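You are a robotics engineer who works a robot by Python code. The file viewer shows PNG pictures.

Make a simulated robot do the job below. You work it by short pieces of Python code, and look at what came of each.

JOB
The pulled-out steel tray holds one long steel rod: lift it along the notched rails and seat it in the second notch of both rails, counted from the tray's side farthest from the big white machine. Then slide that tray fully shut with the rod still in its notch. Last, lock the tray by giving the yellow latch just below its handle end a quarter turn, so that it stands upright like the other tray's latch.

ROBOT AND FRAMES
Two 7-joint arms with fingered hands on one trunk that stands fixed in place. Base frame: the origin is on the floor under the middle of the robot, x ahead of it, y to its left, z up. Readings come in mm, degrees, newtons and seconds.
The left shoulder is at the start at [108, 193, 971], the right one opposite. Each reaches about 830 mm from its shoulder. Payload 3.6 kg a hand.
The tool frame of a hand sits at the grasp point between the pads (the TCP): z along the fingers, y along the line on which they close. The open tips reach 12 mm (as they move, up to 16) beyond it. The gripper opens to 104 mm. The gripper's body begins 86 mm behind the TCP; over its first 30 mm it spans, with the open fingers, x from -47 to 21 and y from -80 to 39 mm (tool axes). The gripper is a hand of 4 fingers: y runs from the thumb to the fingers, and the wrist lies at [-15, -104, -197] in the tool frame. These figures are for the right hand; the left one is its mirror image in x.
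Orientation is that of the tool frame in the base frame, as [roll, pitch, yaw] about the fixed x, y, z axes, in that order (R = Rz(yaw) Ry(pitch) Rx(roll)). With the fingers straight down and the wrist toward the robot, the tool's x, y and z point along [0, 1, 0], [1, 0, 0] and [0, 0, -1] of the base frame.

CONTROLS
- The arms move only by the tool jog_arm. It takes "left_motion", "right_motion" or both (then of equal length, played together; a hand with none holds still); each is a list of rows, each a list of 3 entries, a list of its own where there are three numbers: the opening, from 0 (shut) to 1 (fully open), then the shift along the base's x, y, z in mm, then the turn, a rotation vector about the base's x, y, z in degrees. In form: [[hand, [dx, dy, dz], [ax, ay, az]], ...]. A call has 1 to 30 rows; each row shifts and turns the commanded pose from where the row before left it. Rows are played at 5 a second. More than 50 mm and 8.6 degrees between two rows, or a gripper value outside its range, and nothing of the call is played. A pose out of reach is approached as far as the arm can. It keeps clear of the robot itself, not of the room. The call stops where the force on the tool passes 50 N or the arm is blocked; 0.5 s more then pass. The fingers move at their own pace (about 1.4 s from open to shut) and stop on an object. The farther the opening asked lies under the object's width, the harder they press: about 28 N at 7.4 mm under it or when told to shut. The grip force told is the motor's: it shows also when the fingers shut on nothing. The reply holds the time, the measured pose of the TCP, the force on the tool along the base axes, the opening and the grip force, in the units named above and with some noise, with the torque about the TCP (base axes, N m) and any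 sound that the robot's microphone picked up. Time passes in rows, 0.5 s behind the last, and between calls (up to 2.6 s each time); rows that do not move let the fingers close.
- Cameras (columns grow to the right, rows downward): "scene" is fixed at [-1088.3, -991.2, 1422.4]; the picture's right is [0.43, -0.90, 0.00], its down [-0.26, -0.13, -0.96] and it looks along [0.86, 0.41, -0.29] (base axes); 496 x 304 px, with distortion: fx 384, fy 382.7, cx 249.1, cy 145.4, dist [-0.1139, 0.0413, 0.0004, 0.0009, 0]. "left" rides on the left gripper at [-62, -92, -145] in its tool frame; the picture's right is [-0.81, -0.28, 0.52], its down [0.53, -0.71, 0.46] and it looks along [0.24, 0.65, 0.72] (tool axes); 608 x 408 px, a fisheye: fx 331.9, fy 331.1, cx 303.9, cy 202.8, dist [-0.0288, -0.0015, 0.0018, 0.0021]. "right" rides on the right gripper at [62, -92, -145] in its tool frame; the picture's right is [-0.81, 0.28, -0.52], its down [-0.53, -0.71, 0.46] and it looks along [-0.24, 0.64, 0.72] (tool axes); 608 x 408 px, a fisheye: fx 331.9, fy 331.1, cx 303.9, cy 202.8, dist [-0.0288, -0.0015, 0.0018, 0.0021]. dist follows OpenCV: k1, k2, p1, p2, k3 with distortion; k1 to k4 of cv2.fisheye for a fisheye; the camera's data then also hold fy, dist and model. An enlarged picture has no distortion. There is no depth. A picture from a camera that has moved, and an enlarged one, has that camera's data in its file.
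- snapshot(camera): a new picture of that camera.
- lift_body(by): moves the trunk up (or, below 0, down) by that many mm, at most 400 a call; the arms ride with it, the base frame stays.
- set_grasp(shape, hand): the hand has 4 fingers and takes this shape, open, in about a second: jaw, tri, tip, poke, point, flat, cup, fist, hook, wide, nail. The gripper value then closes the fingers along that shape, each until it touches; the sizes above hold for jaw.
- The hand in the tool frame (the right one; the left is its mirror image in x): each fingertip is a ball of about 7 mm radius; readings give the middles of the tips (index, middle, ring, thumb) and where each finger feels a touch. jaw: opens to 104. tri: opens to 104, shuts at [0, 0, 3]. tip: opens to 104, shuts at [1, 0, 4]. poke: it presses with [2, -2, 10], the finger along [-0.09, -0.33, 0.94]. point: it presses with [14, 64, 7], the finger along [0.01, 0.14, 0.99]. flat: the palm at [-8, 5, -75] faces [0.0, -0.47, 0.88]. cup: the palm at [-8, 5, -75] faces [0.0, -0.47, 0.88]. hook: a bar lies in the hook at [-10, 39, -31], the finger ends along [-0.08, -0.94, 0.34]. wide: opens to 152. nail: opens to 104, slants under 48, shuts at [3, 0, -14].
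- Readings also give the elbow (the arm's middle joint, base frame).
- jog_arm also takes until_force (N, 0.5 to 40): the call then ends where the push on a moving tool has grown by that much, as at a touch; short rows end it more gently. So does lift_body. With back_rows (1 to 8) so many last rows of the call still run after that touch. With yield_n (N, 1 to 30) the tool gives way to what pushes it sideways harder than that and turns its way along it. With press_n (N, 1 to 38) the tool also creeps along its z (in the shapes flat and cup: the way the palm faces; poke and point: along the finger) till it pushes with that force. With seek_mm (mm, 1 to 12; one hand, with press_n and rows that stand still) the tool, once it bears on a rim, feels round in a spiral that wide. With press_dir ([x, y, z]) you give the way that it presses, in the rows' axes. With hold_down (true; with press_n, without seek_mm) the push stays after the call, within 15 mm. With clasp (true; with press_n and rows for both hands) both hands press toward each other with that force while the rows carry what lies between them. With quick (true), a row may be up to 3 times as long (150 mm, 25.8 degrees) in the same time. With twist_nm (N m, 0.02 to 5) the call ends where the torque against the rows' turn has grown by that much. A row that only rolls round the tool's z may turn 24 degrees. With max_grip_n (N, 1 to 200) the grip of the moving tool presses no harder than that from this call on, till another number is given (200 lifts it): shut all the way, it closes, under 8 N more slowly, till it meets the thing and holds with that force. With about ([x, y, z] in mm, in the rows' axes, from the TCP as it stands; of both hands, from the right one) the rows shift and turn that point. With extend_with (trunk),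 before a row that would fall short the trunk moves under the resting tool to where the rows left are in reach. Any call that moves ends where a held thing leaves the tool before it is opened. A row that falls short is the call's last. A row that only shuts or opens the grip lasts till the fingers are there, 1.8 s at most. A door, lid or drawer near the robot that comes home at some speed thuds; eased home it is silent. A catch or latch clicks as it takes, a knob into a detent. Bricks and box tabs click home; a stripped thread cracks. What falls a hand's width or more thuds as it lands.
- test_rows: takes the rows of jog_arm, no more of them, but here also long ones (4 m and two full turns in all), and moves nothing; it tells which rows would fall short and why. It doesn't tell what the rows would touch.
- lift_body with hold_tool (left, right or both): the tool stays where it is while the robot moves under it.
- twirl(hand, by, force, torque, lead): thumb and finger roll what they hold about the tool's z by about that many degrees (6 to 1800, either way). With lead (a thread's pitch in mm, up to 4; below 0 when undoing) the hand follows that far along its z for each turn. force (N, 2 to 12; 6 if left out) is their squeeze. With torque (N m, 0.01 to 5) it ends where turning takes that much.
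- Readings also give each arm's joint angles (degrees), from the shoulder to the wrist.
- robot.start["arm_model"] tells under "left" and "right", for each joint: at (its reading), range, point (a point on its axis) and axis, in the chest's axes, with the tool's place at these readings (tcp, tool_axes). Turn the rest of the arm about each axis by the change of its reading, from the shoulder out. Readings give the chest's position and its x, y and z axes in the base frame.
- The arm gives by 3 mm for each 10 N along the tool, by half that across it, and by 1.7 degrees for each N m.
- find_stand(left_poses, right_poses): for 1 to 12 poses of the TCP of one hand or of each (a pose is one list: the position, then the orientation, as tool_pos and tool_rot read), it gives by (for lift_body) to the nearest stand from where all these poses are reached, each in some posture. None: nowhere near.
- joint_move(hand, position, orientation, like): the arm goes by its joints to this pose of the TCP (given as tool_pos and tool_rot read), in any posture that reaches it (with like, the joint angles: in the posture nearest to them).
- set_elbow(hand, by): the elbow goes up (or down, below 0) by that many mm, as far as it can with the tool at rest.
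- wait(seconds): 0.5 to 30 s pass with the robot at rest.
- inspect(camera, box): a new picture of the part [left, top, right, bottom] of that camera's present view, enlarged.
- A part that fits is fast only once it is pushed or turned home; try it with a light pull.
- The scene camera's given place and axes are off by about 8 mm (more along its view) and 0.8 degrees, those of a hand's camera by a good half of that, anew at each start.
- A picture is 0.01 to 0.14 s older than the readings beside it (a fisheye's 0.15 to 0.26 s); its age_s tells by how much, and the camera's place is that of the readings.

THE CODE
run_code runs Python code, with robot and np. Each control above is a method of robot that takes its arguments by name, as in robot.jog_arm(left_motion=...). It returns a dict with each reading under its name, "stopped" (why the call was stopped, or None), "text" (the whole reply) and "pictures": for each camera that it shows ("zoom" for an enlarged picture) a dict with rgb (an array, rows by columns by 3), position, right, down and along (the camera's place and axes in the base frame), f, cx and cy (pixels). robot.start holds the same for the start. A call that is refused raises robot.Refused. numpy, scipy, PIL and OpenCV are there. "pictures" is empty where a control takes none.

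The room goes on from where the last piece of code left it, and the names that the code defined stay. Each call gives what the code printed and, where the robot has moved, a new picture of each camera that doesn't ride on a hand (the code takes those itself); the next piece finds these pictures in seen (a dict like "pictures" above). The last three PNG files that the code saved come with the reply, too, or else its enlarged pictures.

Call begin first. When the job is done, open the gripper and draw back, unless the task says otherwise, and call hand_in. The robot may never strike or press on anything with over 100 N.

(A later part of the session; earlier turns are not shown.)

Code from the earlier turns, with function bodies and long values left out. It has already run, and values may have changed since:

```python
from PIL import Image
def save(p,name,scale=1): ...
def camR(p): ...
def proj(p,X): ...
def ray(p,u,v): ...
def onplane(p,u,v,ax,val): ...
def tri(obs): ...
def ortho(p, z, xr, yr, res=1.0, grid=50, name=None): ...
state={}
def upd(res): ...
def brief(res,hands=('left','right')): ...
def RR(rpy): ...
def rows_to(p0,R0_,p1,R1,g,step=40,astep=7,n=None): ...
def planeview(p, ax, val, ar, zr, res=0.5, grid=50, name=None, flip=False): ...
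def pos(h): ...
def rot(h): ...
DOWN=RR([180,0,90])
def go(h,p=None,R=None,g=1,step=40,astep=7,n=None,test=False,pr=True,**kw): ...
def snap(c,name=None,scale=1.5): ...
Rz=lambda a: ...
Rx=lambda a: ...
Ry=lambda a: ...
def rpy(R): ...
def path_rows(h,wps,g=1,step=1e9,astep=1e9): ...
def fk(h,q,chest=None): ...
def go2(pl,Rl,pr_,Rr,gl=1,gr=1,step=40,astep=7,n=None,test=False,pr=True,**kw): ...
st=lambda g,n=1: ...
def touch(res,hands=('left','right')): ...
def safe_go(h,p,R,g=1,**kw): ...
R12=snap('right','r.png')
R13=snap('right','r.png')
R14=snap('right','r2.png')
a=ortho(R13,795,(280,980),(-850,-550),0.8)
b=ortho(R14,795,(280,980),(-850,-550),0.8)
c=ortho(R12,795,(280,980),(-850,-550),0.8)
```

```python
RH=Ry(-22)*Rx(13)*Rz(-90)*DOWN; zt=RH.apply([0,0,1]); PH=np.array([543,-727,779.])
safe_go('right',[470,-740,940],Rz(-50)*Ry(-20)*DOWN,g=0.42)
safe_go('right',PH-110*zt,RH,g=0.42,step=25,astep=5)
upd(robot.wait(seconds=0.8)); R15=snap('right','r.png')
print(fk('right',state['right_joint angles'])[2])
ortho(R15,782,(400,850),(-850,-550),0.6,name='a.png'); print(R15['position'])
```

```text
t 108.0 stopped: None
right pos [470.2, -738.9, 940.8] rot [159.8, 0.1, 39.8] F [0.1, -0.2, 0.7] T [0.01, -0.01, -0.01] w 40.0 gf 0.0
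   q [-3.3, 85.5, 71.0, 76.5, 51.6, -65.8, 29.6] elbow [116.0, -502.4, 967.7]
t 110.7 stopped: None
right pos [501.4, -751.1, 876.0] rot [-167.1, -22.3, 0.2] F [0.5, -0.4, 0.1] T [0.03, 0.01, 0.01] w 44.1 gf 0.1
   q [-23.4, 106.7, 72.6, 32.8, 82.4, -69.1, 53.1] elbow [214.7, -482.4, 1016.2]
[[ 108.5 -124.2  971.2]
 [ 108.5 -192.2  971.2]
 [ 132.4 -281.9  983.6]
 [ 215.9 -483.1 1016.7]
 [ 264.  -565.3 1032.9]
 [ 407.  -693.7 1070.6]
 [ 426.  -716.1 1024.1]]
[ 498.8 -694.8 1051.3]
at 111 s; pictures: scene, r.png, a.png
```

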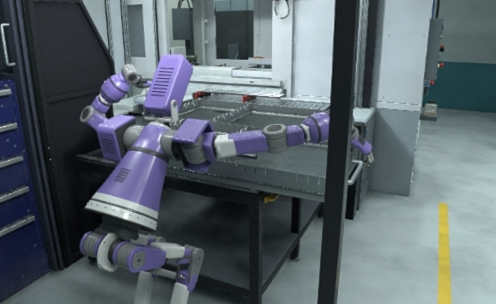

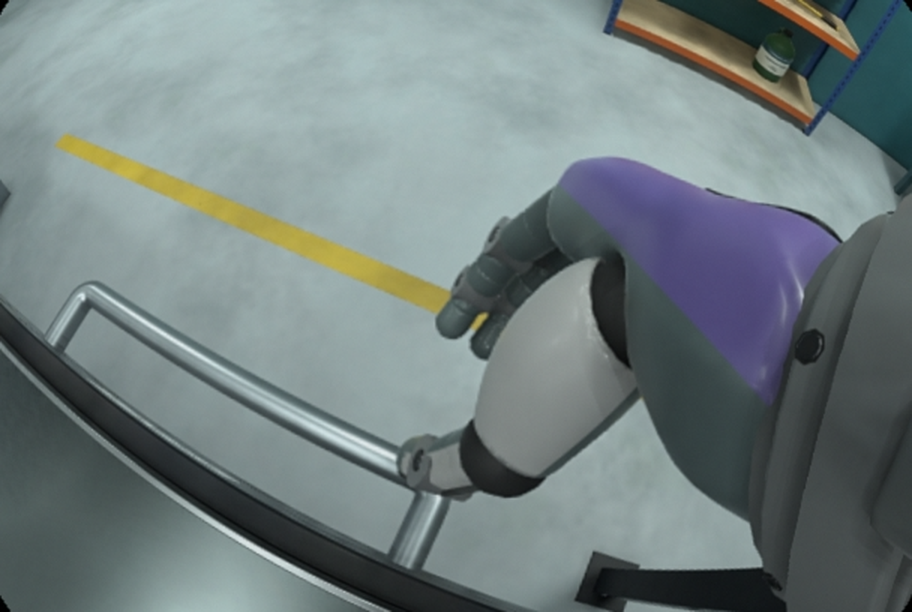

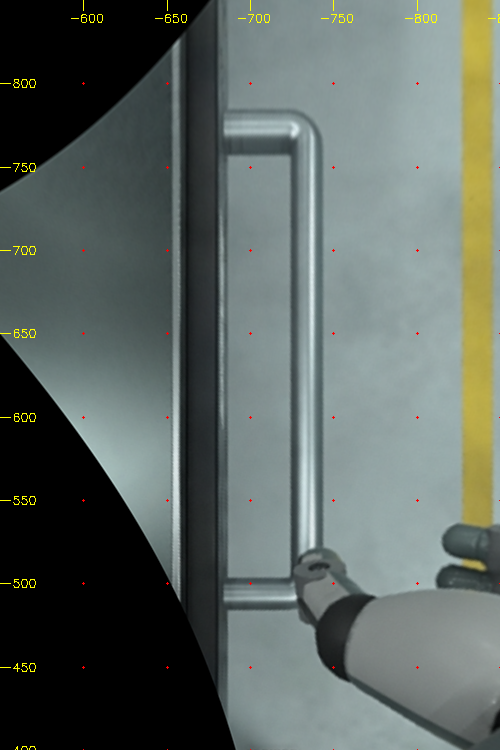

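```python
PH=np.array([545,-728,779.])
res=safe_go('right',PH,RH,g=0.42,step=10,until_force=4)
res=upd(robot.wait(seconds=0.6)); brief(res,['right']); touch(res,['right'])
R16=snap('right','r.png')
ortho(R16,782,(400,850),(-850,-550),0.6,name='a.png'); print(R16['position'])
z=robot.inspect(camera='scene',box=[310,115,390,200]); save(z['pictures']['zoom'],'z1.png',1.5)
```

```text
t 116.2 stopped: None
right pos [547.1, -728.3, 779.6] rot [-166.6, -22.0, 0.0] F [-0.1, 0.3, 0.0] T [0.02, -0.05, 0.02] w 44.1 gf 0.0
   q [-40.3, 109.6, 69.6, 34.5, 92.8, -55.8, 60.4] elbow [239.6, -473.2, 986.3]
t 116.8 stopped: None
right pos [546.3, -729.1, 779.6] rot [-166.6, -21.9, 0.1] F [-1.1, -0.5, 0.3] T [0.0, -0.04, 0.02] w 44.1 gf 0.0
   q [-40.3, 109.5, 69.6, 34.5, 92.7, -55.9, 60.4] elbow [239.6, -473.2, 986.3]
right tips [[6.4, 28.9, 4.1], [-10.9, 28.9, 4.3], [-28.0, 30.1, 1.8], [0.4, -29.9, 3.0]] touch None meanF [-0.1, -0.13, 0.09]
[ 545.4 -673.7  954.1]
at 117 s; pictures: scene, r.png, a.png, z1.png
```

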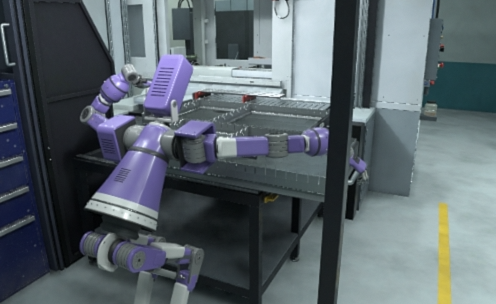

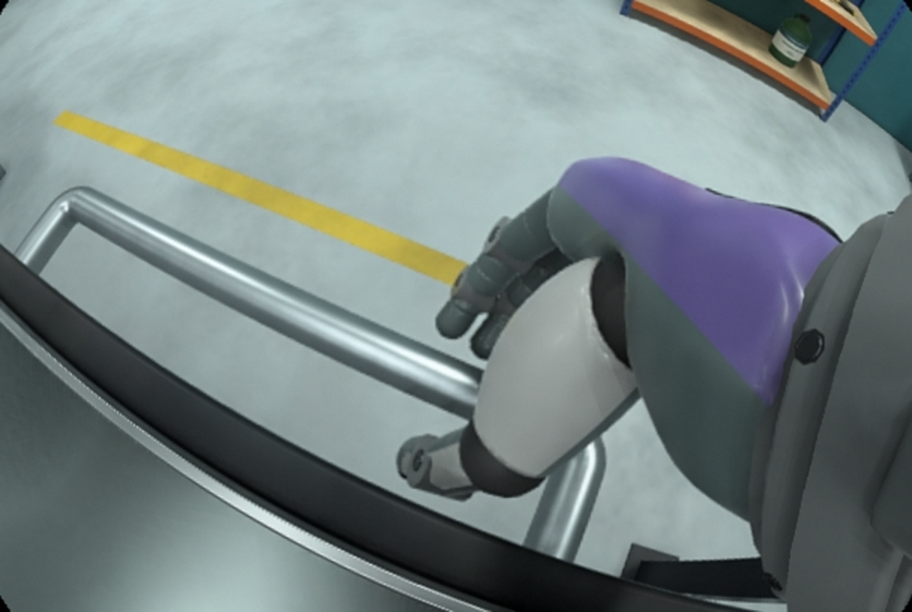

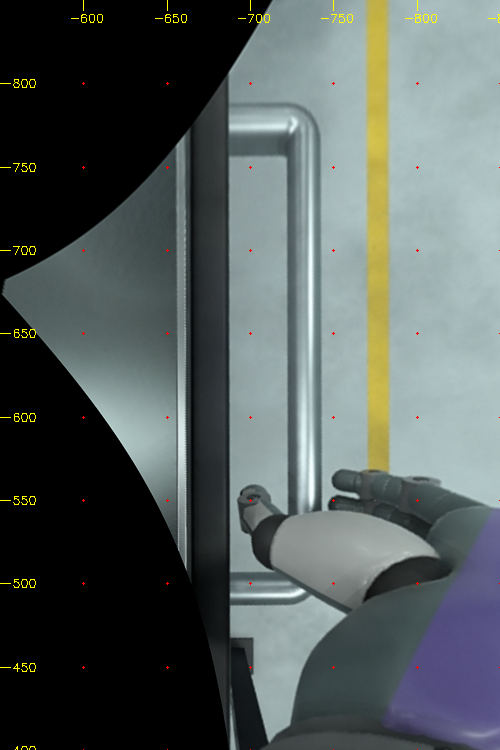

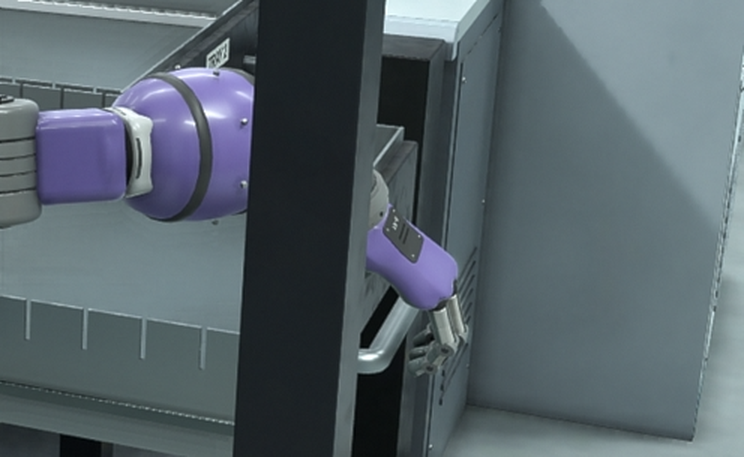

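```python
res=upd(robot.jog_arm(right_motion=st(0,4),max_grip_n=15)); brief(res,['right']); touch(res,['right'])
res=upd(robot.jog_arm(right_motion=[[0,[0,4,0],[0,0,0]]]*10,until_force=25)); brief(res,['right']); touch(res,['right'])
R17=snap('right','r.png')
```

```text
t 119.5 stopped: None
right pos [545.8, -729.0, 779.1] rot [-166.7, -22.1, 0.1] F [-0.7, -1.1, -0.4] T [-0.01, -0.04, 0.0] w 17.0 gf 10.4
   q [-40.2, 109.4, 69.6, 35.0, 92.6, -55.8, 60.7] elbow [236.4, -477.8, 984.5]
right tips [[6.3, 17.7, 3.4], [-11.3, 16.5, 4.3], [-28.3, 13.9, -0.2], [0.6, -11.9, 2.6]] touch [[5.9, 12.7, 5.4], [-11.2, 12.6, 3.6], [-27.2, 9.2, -1.6], [-0.3, -7.2, 3.3]] meanF [0.03, -0.89, -0.03]
t 122.0 stopped: None
right pos [545.8, -694.4, 779.3] rot [-167.0, -22.1, -0.1] F [2.5, -12.7, 0.0] T [-0.07, -0.04, 0.07] w 18.7 gf 15.0
   q [-33.5, 102.1, 66.7, 54.8, 80.8, -58.1, 75.7] elbow [198.7, -492.3, 986.2]
right tips [[5.7, 21.0, 3.7], [-10.6, 19.3, 3.9], [-27.6, 17.4, 1.7], [0.3, -8.4, 1.9]] touch [[5.9, 16.7, 5.6], [-10.2, 14.9, 2.5], [-25.7, 13.5, -0.6], [0.0, -3.8, 2.3]] meanF None
at 122 s; pictures: scene, r.png
```

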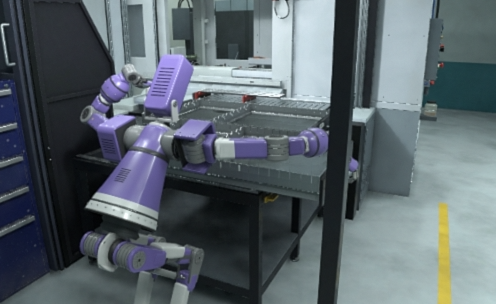

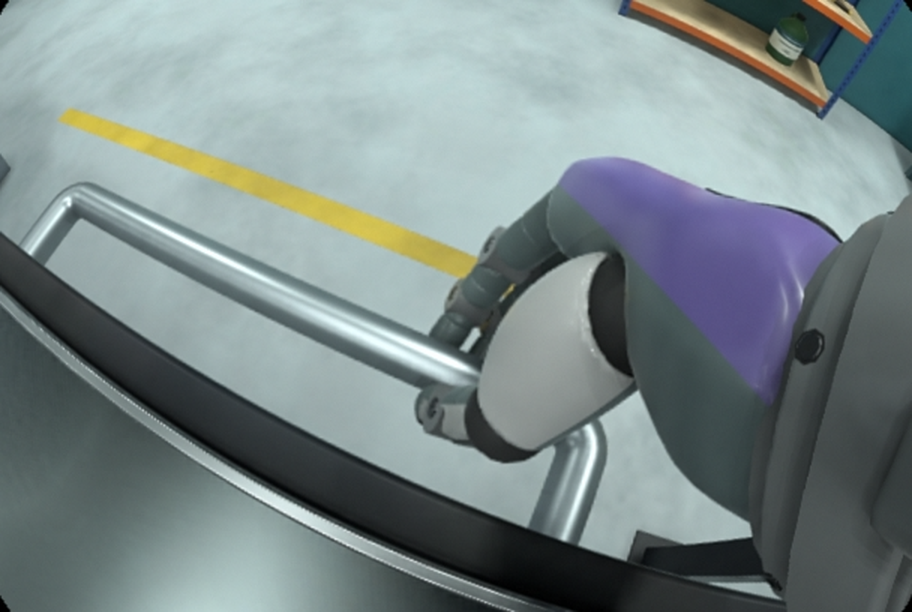

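```python
upd(robot.jog_arm(right_motion=[[0,[0,-3,0],[0,0,0]]]*2))
upd(robot.jog_arm(right_motion=st(0.36,3)))
res=upd(robot.jog_arm(right_motion=[[0.36,[1,-0.5,-3],[0,0,0]]]*2+st(0.36,1),until_force=5)); brief(res,['right'])
res=upd(robot.jog_arm(right_motion=st(0,4),max_grip_n=22)); brief(res,['right']); touch(res,['right'])
res=upd(robot.jog_arm(right_motion=[[0,[0,5,0],[0,0,0]]]*24,until_force=28)); brief(res,['right']); touch(res,['right'])
R17=snap('right','r.png')
```

```text
t 126.3 stopped: None
right pos [546.4, -696.8, 774.5] rot [-166.6, -22.0, 0.0] F [0.4, 0.5, -0.8] T [0.01, 0.03, 0.0] w 37.0 gf 0.1
   q [-34.8, 103.3, 66.3, 52.2, 83.2, -56.9, 74.0] elbow [208.1, -491.1, 988.5]
t 128.8 stopped: None
right pos [546.7, -696.2, 772.9] rot [-166.5, -21.9, 0.2] F [0.0, 3.7, -0.2] T [-0.01, -0.01, 0.01] w 14.8 gf 22.1
   q [-35.0, 103.3, 66.2, 52.3, 83.2, -56.7, 74.1] elbow [208.1, -491.1, 988.5]
right tips [[5.5, 18.4, 3.3], [-11.2, 13.8, 4.1], [-27.3, 10.6, -0.3], [0.1, -9.7, 2.1]] touch [[6.7, 13.6, 2.0], [-10.5, 10.3, 0.9], [-25.6, 8.4, -4.3], [-0.2, -5.8, 1.3]] meanF [-0.07, 0.62, -0.12]
t 134.1 stopped: None
right pos [545.3, -580.8, 767.5] rot [-166.3, -21.5, -0.3] F [2.2, -11.7, -7.8] T [0.25, -0.02, 0.11] w 13.7 gf 21.5
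   q [-27.8, 95.3, 63.5, 86.3, 66.4, -67.5, 101.9] elbow [163.2, -503.1, 982.4]
right tips [[4.5, 23.4, 3.9], [-11.0, 12.8, 3.0], [-27.4, 11.4, 0.3], [1.0, 2.8, -2.4]] touch [[6.4, 23.8, -4.1], [-10.5, 22.6, -10.1], [-27.6, 22.8, -18.6], [2.0, 7.5, -6.2]] meanF None
at 134 s; pictures: scene, r.png
```

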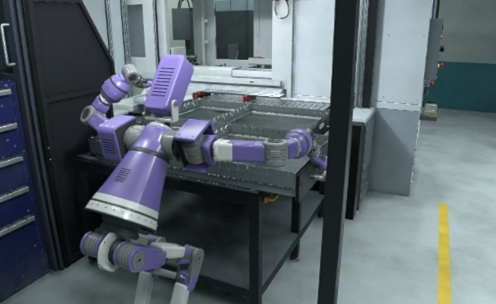

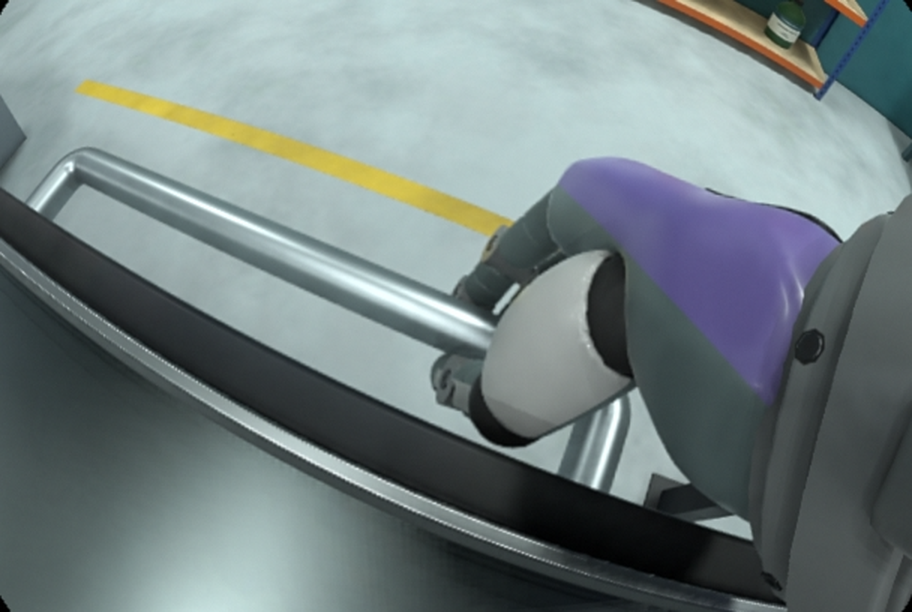

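```python
rows=[[0,[0,5,0],[0,0,0]]]*26
print(robot.test_rows(right_motion=rows+[[0,[0,70,0],[0,0,0]]])['text'])
res=upd(robot.jog_arm(right_motion=rows,until_force=14)); brief(res,['right']); touch(res,['right']); print([l for l in res['text'].split('\n') if 'sound' in l or 'hear' in l])
R17=snap('right','r.png')
```

```text
every row is in reach
right fingertips at the last pose, as now bent (base frame): [[556.0, -398.0, 768.0], [540.0, -387.0, 765.0], [523.0, -387.0, 762.0], [548.0, -380.0, 776.0]]
t 139.8 stopped: None
right pos [546.0, -451.5, 766.9] rot [-166.3, -21.4, -0.5] F [-1.3, -12.0, -8.5] T [0.28, -0.04, 0.0] w 13.8 gf 22.3
   q [-25.6, 99.1, 61.6, 108.4, 61.4, -78.9, 125.9] elbow [185.0, -496.3, 988.7]
right tips [[4.5, 23.4, 3.9], [-11.0, 12.8, 3.0], [-27.4, 11.4, 0.3], [1.4, 4.3, -4.1]] touch [[7.8, 24.3, -4.9], [-10.3, 23.6, -11.8], [-28.1, 21.9, -18.3], [2.1, 8.2, -7.0]] meanF None
[]
at 140 s; pictures: scene, r.png
```

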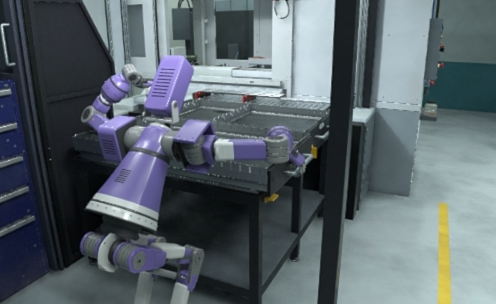

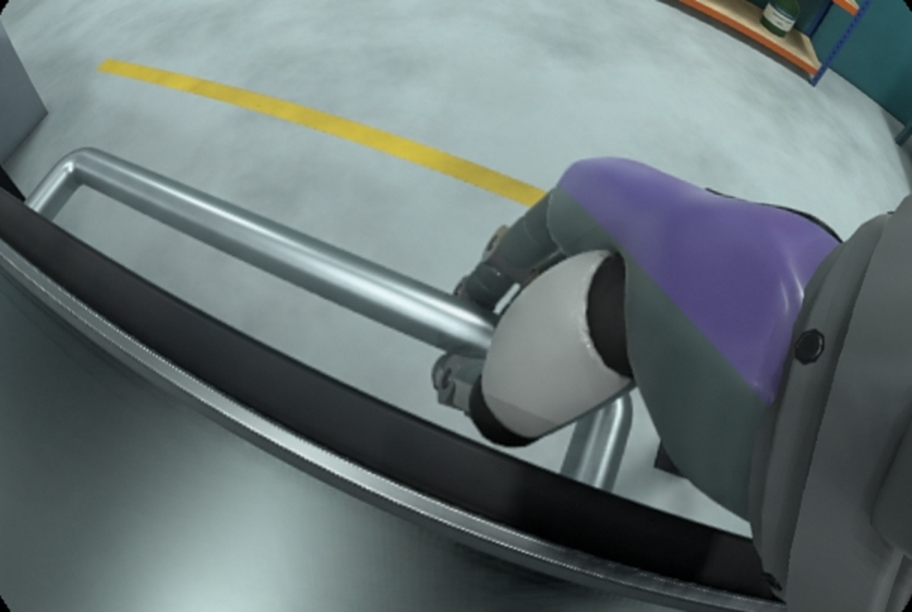

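```python
def snd(res): 
    s=[l for l in res['text'].split('\n') if any(w in l.lower() for w in ('sound','heard','click','thud','microphone'))]
    if s: print('SOUND',s)
rows=[[0,[0,2.5,0],[0,0,0]]]*28
res=upd(robot.jog_arm(right_motion=rows,until_force=12)); brief(res,['right']); touch(res,['right']); snd(res)
res=upd(robot.wait(seconds=0.6)); brief(res,['right']); touch(res,['right']); snd(res)
R17=snap('right','r.png')
z=robot.inspect(camera='scene',box=[245,115,345,215]); save(z['pictures']['zoom'],'z1.png',2)
```

```text
t 144.4 stopped: stopped in row 20 (right hand): the force on the tool changed by as much as was asked; the commanded pose now lies on the row's line, as far along as the tool got
right pos [547.1, -413.0, 764.4] rot [-165.9, -21.3, -1.1] F [2.1, -9.0, -2.4] T [0.21, 0.01, 0.03] w 12.8 gf 22.2
   q [-25.5, 102.6, 60.5, 112.7, 61.8, -81.2, 133.5] elbow [199.8, -490.2, 993.9]
right tips [[5.8, 22.2, 3.8], [-11.1, 10.2, 1.7], [-27.3, 10.2, 0.0], [2.2, 4.6, -3.2]] touch [[7.8, 24.5, -5.6], [-9.9, 22.7, -12.7], [-27.9, 21.9, -20.2], [2.4, 7.2, -7.7]] meanF None
SOUND ['heard: thud']
t 145.0 stopped: None
right pos [547.0, -412.9, 764.3] rot [-165.9, -21.3, -1.2] F [2.6, -8.2, -2.3] T [0.17, -0.01, 0.04] w 12.5 gf 21.9
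   q [-25.5, 102.7, 60.5, 112.7, 61.8, -81.3, 133.6] elbow [199.8, -490.2, 993.9]
right tips [[5.8, 22.2, 3.8], [-11.3, 10.2, 3.5], [-27.6, 10.2, -0.5], [2.2, 4.6, -3.2]] touch [[7.5, 23.9, -6.9], [-10.3, 23.1, -14.3], [-26.7, 21.9, -21.3], [3.0, 8.0, -8.0]] meanF [2.5, -8.46, -1.91]
at 145 s; pictures: scene, r.png, z1.png
```

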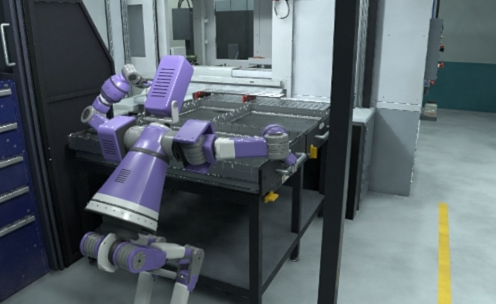

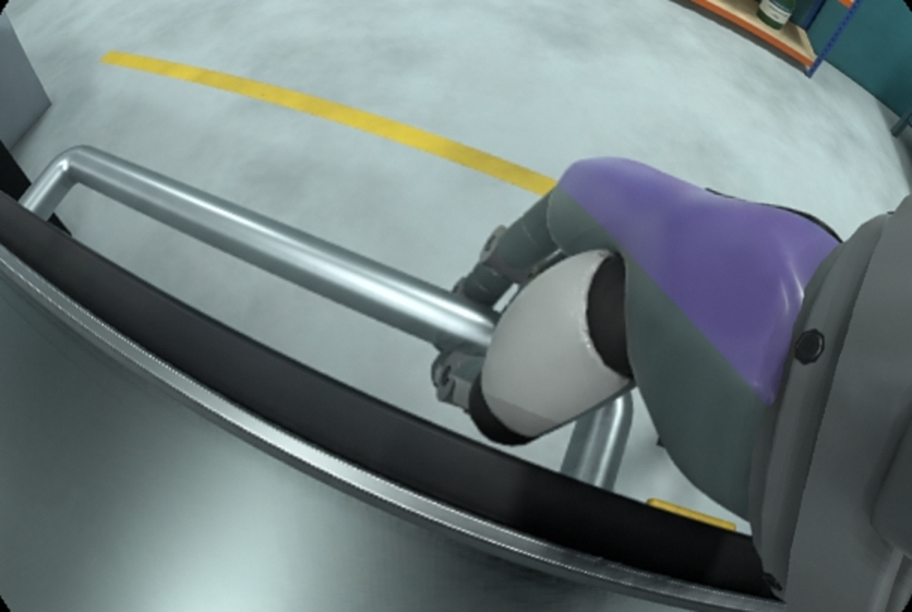

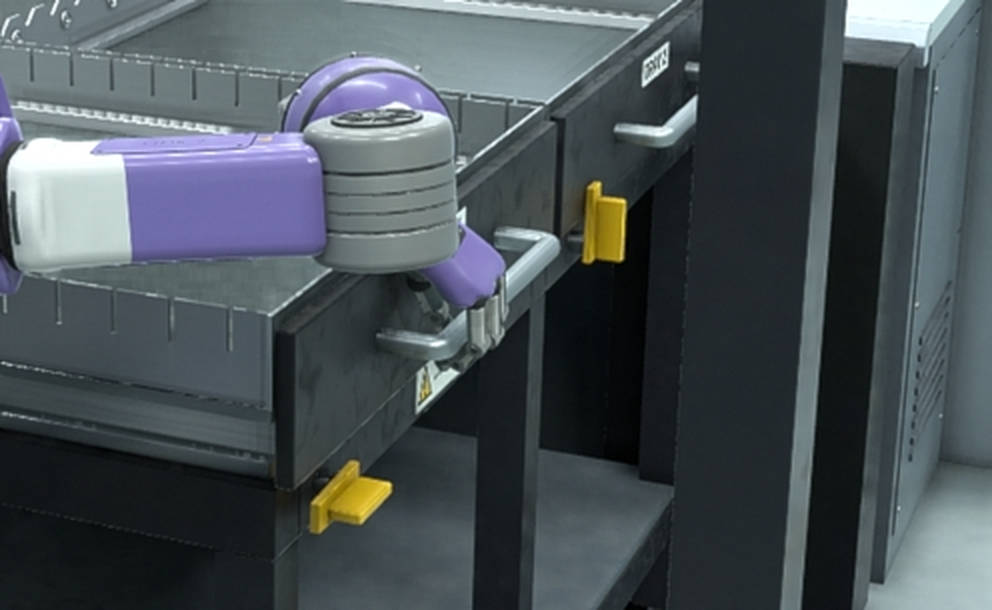

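```python
res=upd(robot.jog_arm(right_motion=[[0,[0,1,0],[0,0,0]]]*8+st(0,3),until_force=18)); brief(res,['right']); touch(res,['right']); snd(res)
R18=snap('right')
L14=snap('left','l.png')
ortho(L14,850,(250,1100),(-450,850),1.2,name='a.png')
# floor features in the hand camera vs handle: tray position from the picture
for p in (R16,R17,R18): print(p['position'])
a=ortho(R17,782,(450,850),(-520,-300),0.5,grid=20); b=ortho(R18,782,(450,850),(-520,-300),0.5,grid=20); Image.fromarray(np.hstack([a,b])).save('b.png')
```

```text
t 147.3 stopped: None
right pos [546.5, -410.8, 763.6] rot [-166.0, -21.3, -1.2] F [4.5, -22.4, -3.6] T [0.39, -0.04, 0.21] w 12.8 gf 22.4
   q [-25.5, 102.9, 60.3, 113.2, 61.7, -81.6, 134.4] elbow [200.4, -493.3, 995.3]
right tips [[5.2, 23.5, 3.9], [-10.1, 11.3, 2.4], [-28.1, 10.7, 0.5], [2.2, 7.6, -3.7]] touch [[7.0, 27.0, -10.4], [-8.7, 25.2, -14.5], [-29.3, 24.4, -22.5], [2.7, 10.1, -9.0]] meanF [4.15, -22.39, -3.36]
[ 545.4 -673.7  954.1]
[ 547.  -360.1  939.5]
[ 546.4 -358.5  938.4]
at 147 s; pictures: scene, l.png, a.png, b.png
```

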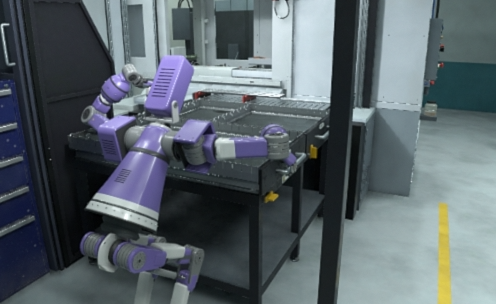

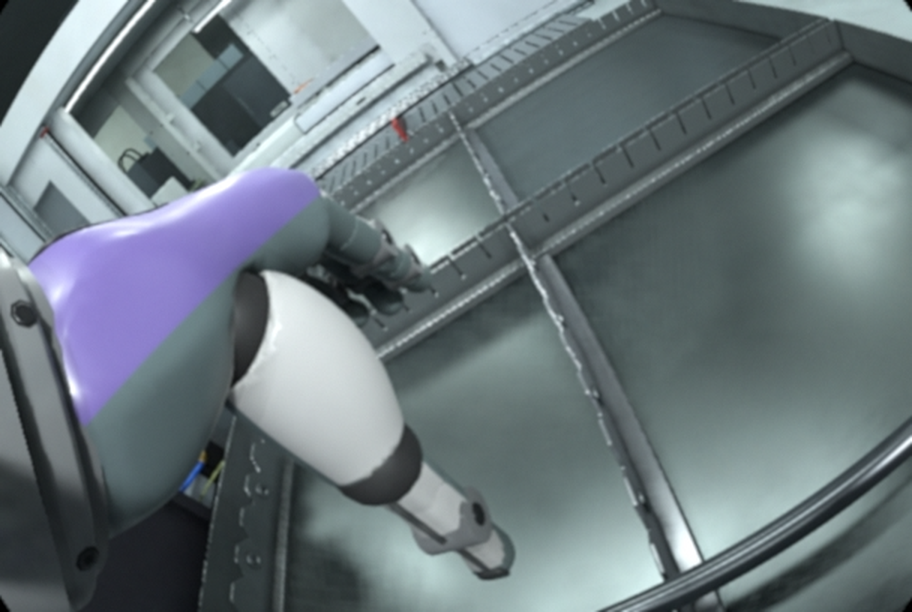

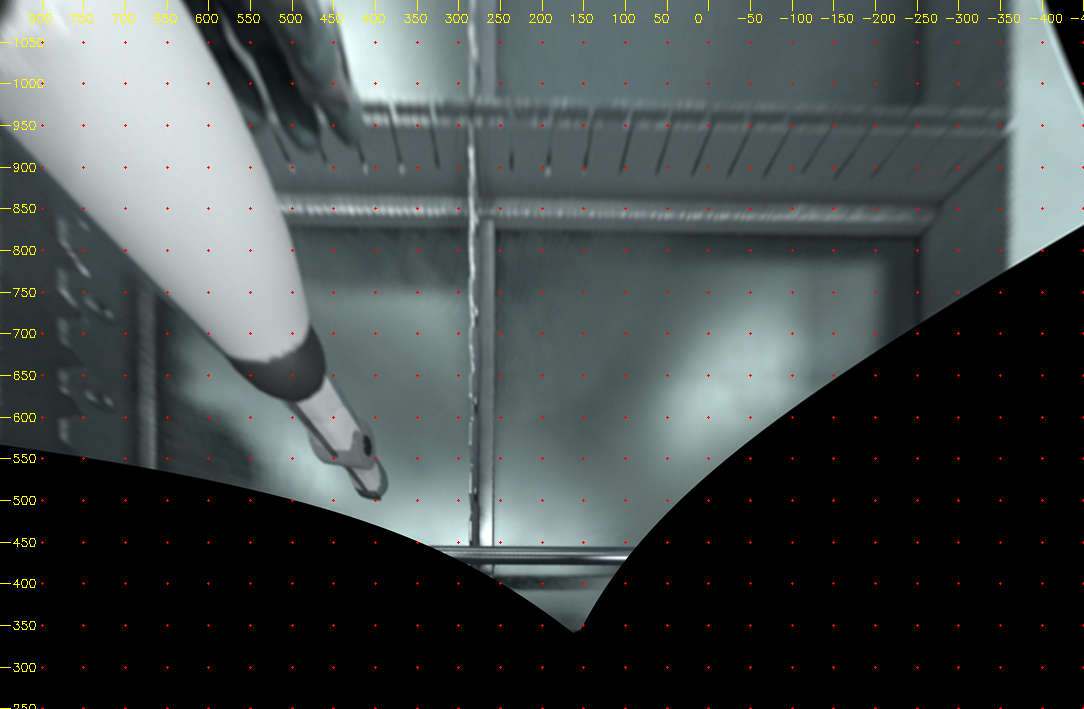

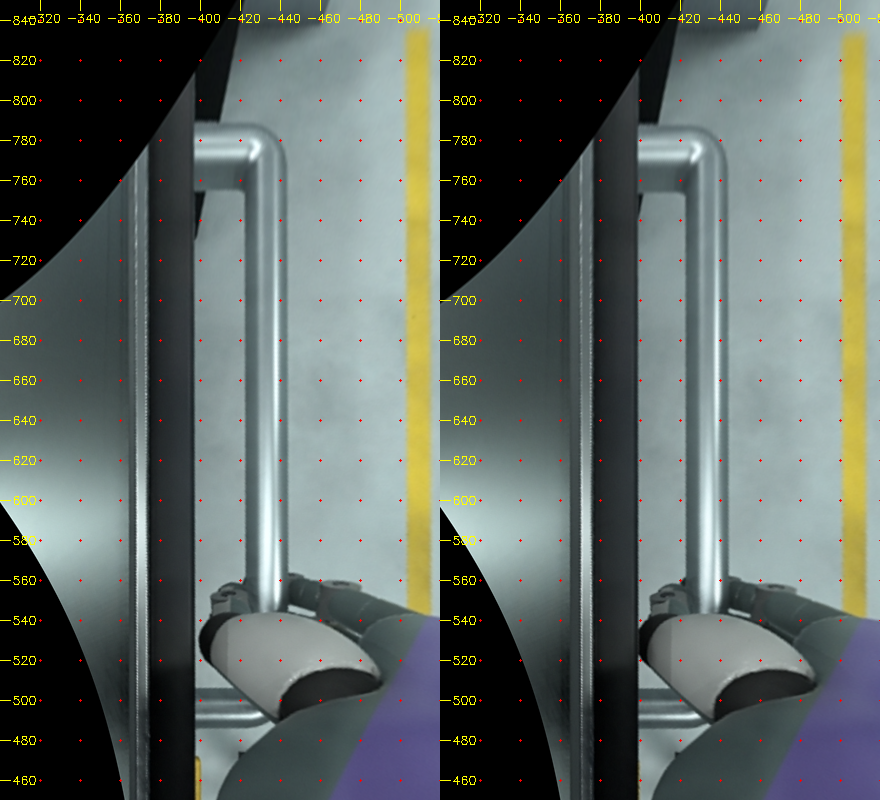

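```python
res=upd(robot.jog_arm(right_motion=[[0,[0,-2.5,0],[0,0,0]]]*3+st(0,2))); brief(res,['right']); touch(res,['right'])
res=upd(robot.jog_arm(right_motion=[[0.1,[0,-1,0],[0,0,0]],[0.18,[0,-2,0],[0,0,0]],[0.25,[0,-2,0],[0,0,0]],[0.3,[0,-2,0],[0,0,0]],[0.35,[0,-2,0],[0,0,0]],[0.38,[0,-2,0],[0,0,0]]]+st(0.38,3))); brief(res,['right']); touch(res,['right'])
R19=snap('right','r.png')
```

```text
t 148.5 stopped: None
right pos [545.4, -411.4, 764.0] rot [-165.8, -21.1, -1.3] F [2.2, -9.0, -3.4] T [0.27, -0.02, 0.0] w 12.4 gf 22.5
   q [-25.4, 102.7, 60.1, 112.8, 61.8, -81.2, 133.8] elbow [202.5, -489.8, 995.3]
right tips [[6.1, 21.1, 3.8], [-11.1, 10.1, 2.1], [-27.9, 9.7, -1.3], [2.0, 5.2, -3.3]] touch [[7.8, 24.6, -10.6], [-9.9, 23.3, -13.8], [-27.9, 22.6, -21.7], [3.7, 7.7, -9.5]] meanF [2.99, -9.57, -2.21]
t 152.1 stopped: None
right pos [544.2, -421.6, 766.0] rot [-166.2, -21.4, -1.0] F [0.5, -4.8, -0.5] T [0.1, 0.0, -0.02] w 39.0 gf 0.0
   q [-24.6, 101.8, 59.8, 111.8, 61.5, -80.7, 131.9] elbow [195.7, -492.0, 992.7]
right tips [[6.2, 27.1, 3.8], [-10.9, 27.1, 4.4], [-27.5, 28.6, 0.4], [0.3, -30.7, 3.9]] touch [None, None, None, [-0.7, -46.1, -14.6]] meanF [0.55, -4.38, -0.5]
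at 152 s; pictures: scene, r.png
```

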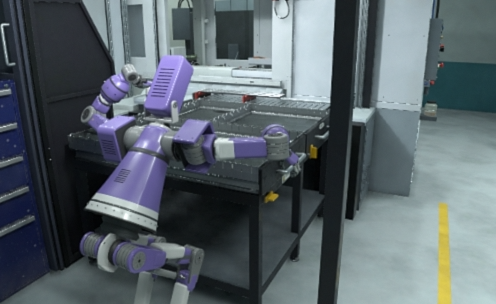

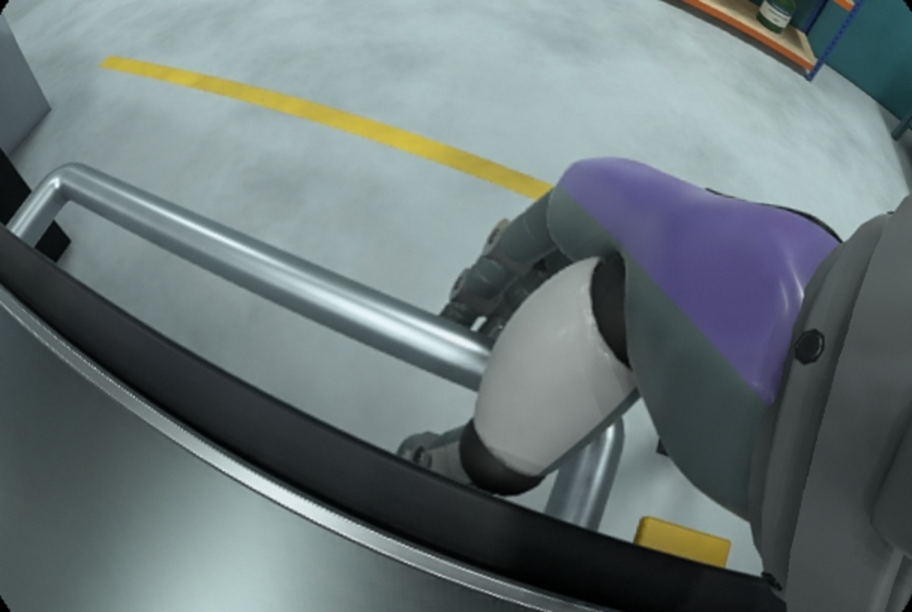

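```python
rows=[[0.38,[0,-3,1],[0,0,0]],[0.38,[0,-2.5,2],[0,0,0]]]+[[0.38,[-2,-0.5,7],[0,0,0]]]*4+[[0.38,[-4,-4,12],[0,0,0]]]*6
res=upd(robot.jog_arm(right_motion=rows,until_force=9)); brief(res,['right']); touch(res,['right']); snd(res)
upd(robot.wait(seconds=0.6))
R20=snap('right','r.png')
ortho(R20,782,(300,850),(-560,-300),0.6,grid=20,name='b.png')
z=robot.inspect(camera='scene',box=[255,175,290,210]); ZA=z['pictures']['zoom']; 
z=robot.inspect(camera='scene',box=[295,130,330,165]); ZB=z['pictures']['zoom']
Image.fromarray(np.hstack([ZA['rgb'],ZB['rgb']])).save('z1.png'); print(ZA['rgb'].shape)
```

```text
t 157.3 stopped: None
right pos [513.5, -450.9, 872.1] rot [-166.4, -21.4, -0.8] F [-0.3, 0.6, -0.1] T [0.01, -0.05, -0.02] w 39.0 gf 0.0
   q [-10.4, 95.7, 66.1, 112.0, 68.8, -95.6, 118.1] elbow [159.5, -498.4, 996.2]
right tips [[6.2, 27.1, 3.8], [-10.9, 27.1, 4.4], [-27.5, 28.6, 0.4], [0.7, -27.5, 2.5]] touch None meanF None
(305, 496, 3)
at 158 s; pictures: scene, r.png, b.png, z1.png
```

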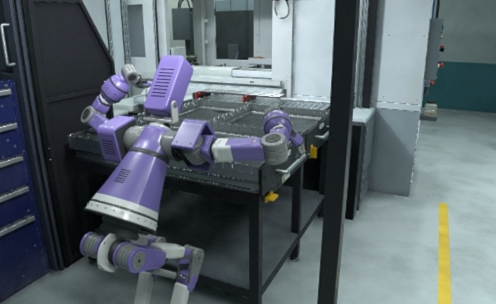

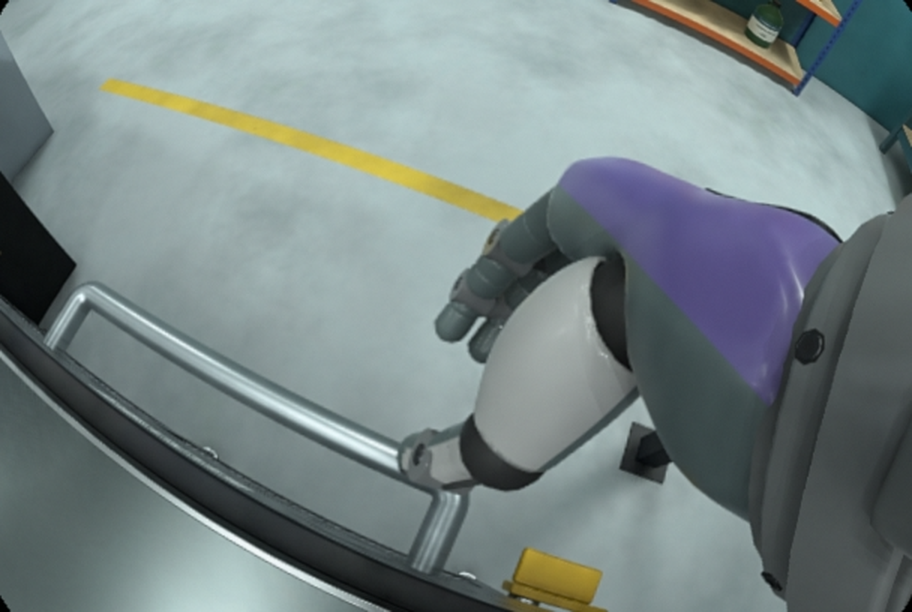

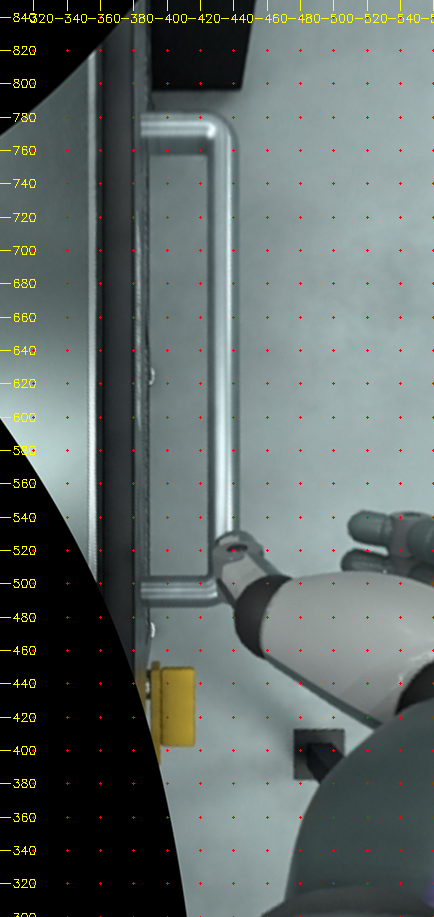

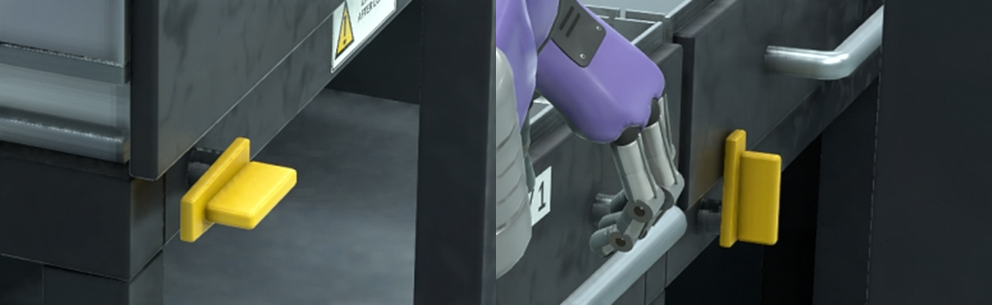

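```python
safe_go('right',[470,-580,900],Rz(-45)*Ry(-15)*DOWN,g=0.5)
safe_go('right',[420,-590,830],Rz(10)*Ry(-10)*DOWN,g=0.5)
upd(robot.wait(seconds=0.8)); R21=snap('right','r.png')
safe_go('right',[380,-570,760],Rz(35)*Ry(-15)*DOWN,g=0.5)
upd(robot.wait(seconds=0.8)); R22=snap('right','r2.png')
```

```text
t 160.2 stopped: None
right pos [470.0, -581.9, 898.8] rot [165.0, 0.0, 45.1] F [0.6, -0.2, -0.7] T [0.01, 0.01, -0.01] w 49.4 gf 0.0
   q [-5.9, 78.4, 69.8, 110.2, 49.6, -81.7, 48.5] elbow [88.7, -502.4, 938.6]
t 162.3 stopped: None
right pos [420.8, -588.2, 829.3] rot [169.9, -0.2, 100.0] F [0.2, -0.1, -0.5] T [-0.01, -0.02, 0.0] w 49.4 gf 0.0
   q [-5.9, 68.8, 71.9, 88.3, 98.6, -73.1, -32.3] elbow [52.6, -495.2, 902.2]
t 164.4 stopped: None
right pos [379.0, -570.3, 762.5] rot [164.4, 0.1, 125.2] F [0.0, -0.7, 0.0] T [0.05, -0.01, 0.0] w 49.4 gf 0.1
   q [0.2, 64.1, 61.1, 77.8, 115.1, -82.8, -68.0] elbow [49.3, -482.8, 871.4]
at 165 s; pictures: scene, r.png, r2.png
```

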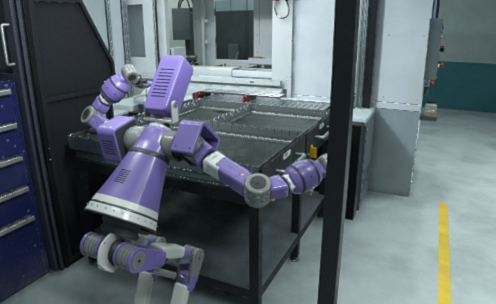

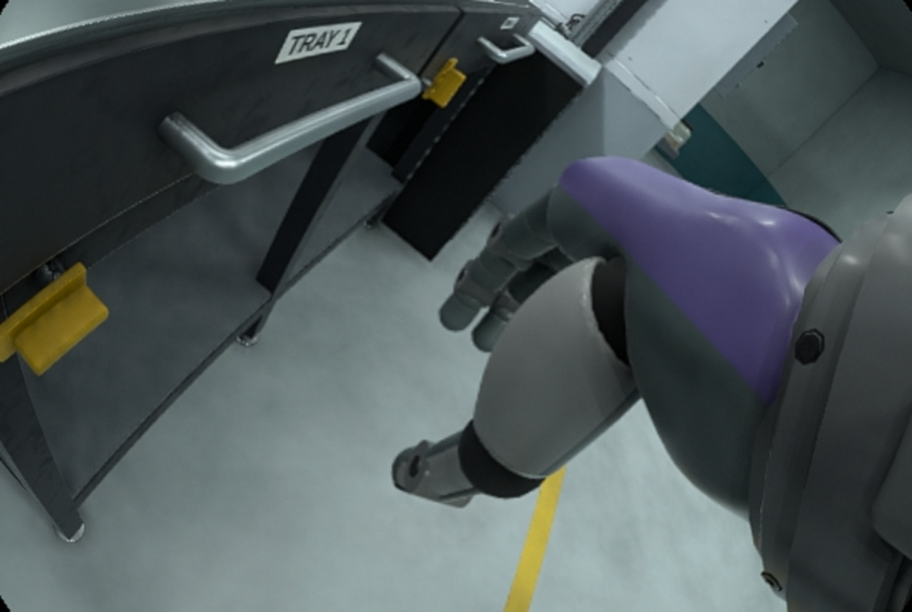

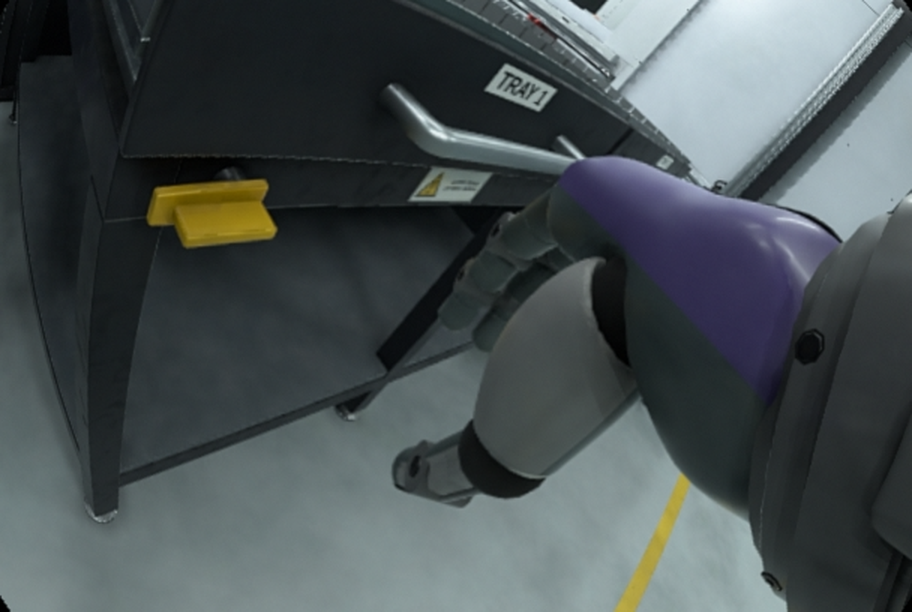

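```python
z=robot.inspect(camera='right',box=[85,85,205,195]); Z1=z['pictures']['zoom']; save(Z1,'z1.png',1.5); print({k:v for k,v in Z1.items() if k!='rgb'},Z1['rgb'].shape)
safe_go('right',[480,-570,740],Rz(45)*Ry(-15)*DOWN,g=0.5)
upd(robot.wait(seconds=0.8)); R23=snap('right','r2.png')
c=proj(R23,[400,-410,680]); print(c)
b=[int(max(0,c[0]-60)),int(c[1]-55)]; 
z=robot.inspect(camera='right',box=[b[0],b[1],b[0]+120,b[1]+110]); Z2=z['pictures']['zoom']; save(Z2,'z2.png',1.5); print({k:v for k,v in Z2.items() if k!='rgb'},Z2['rgb'].shape)
```

```text
{'position': array([ 242.7, -592.3,  877.6]), 'right': array([ 0.6, -0.6,  0.6]), 'down': array([-0.2, -0.8, -0.6]), 'along': array([ 0.8,  0.3, -0.5]), 'f': 1142.7, 'cx': 959.6, 'cy': 576.7, 'age_s': 0.236} (608, 608, 3)
t 166.7 stopped: None
right pos [475.9, -569.4, 739.4] rot [165.2, 0.2, 135.2] F [0.1, -0.4, -0.6] T [-0.01, -0.05, 0.02] w 49.4 gf 0.0
   q [-8.4, 98.1, 22.9, 52.2, 165.2, -72.9, -98.3] elbow [173.5, -503.5, 974.5]
[ 97.3 134.4]
{'position': array([ 344.5, -614.6,  855.1]), 'right': array([ 0.7, -0.5,  0.6]), 'down': array([-0. , -0.8, -0.6]), 'along': array([ 0.7,  0.4, -0.5]), 'f': 890.6, 'cx': 1033.2, 'cy': 564.2, 'age_s': 0.238} (608, 608, 3)
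at 168 s; pictures: scene, z1.png, r2.png, z2.png
```

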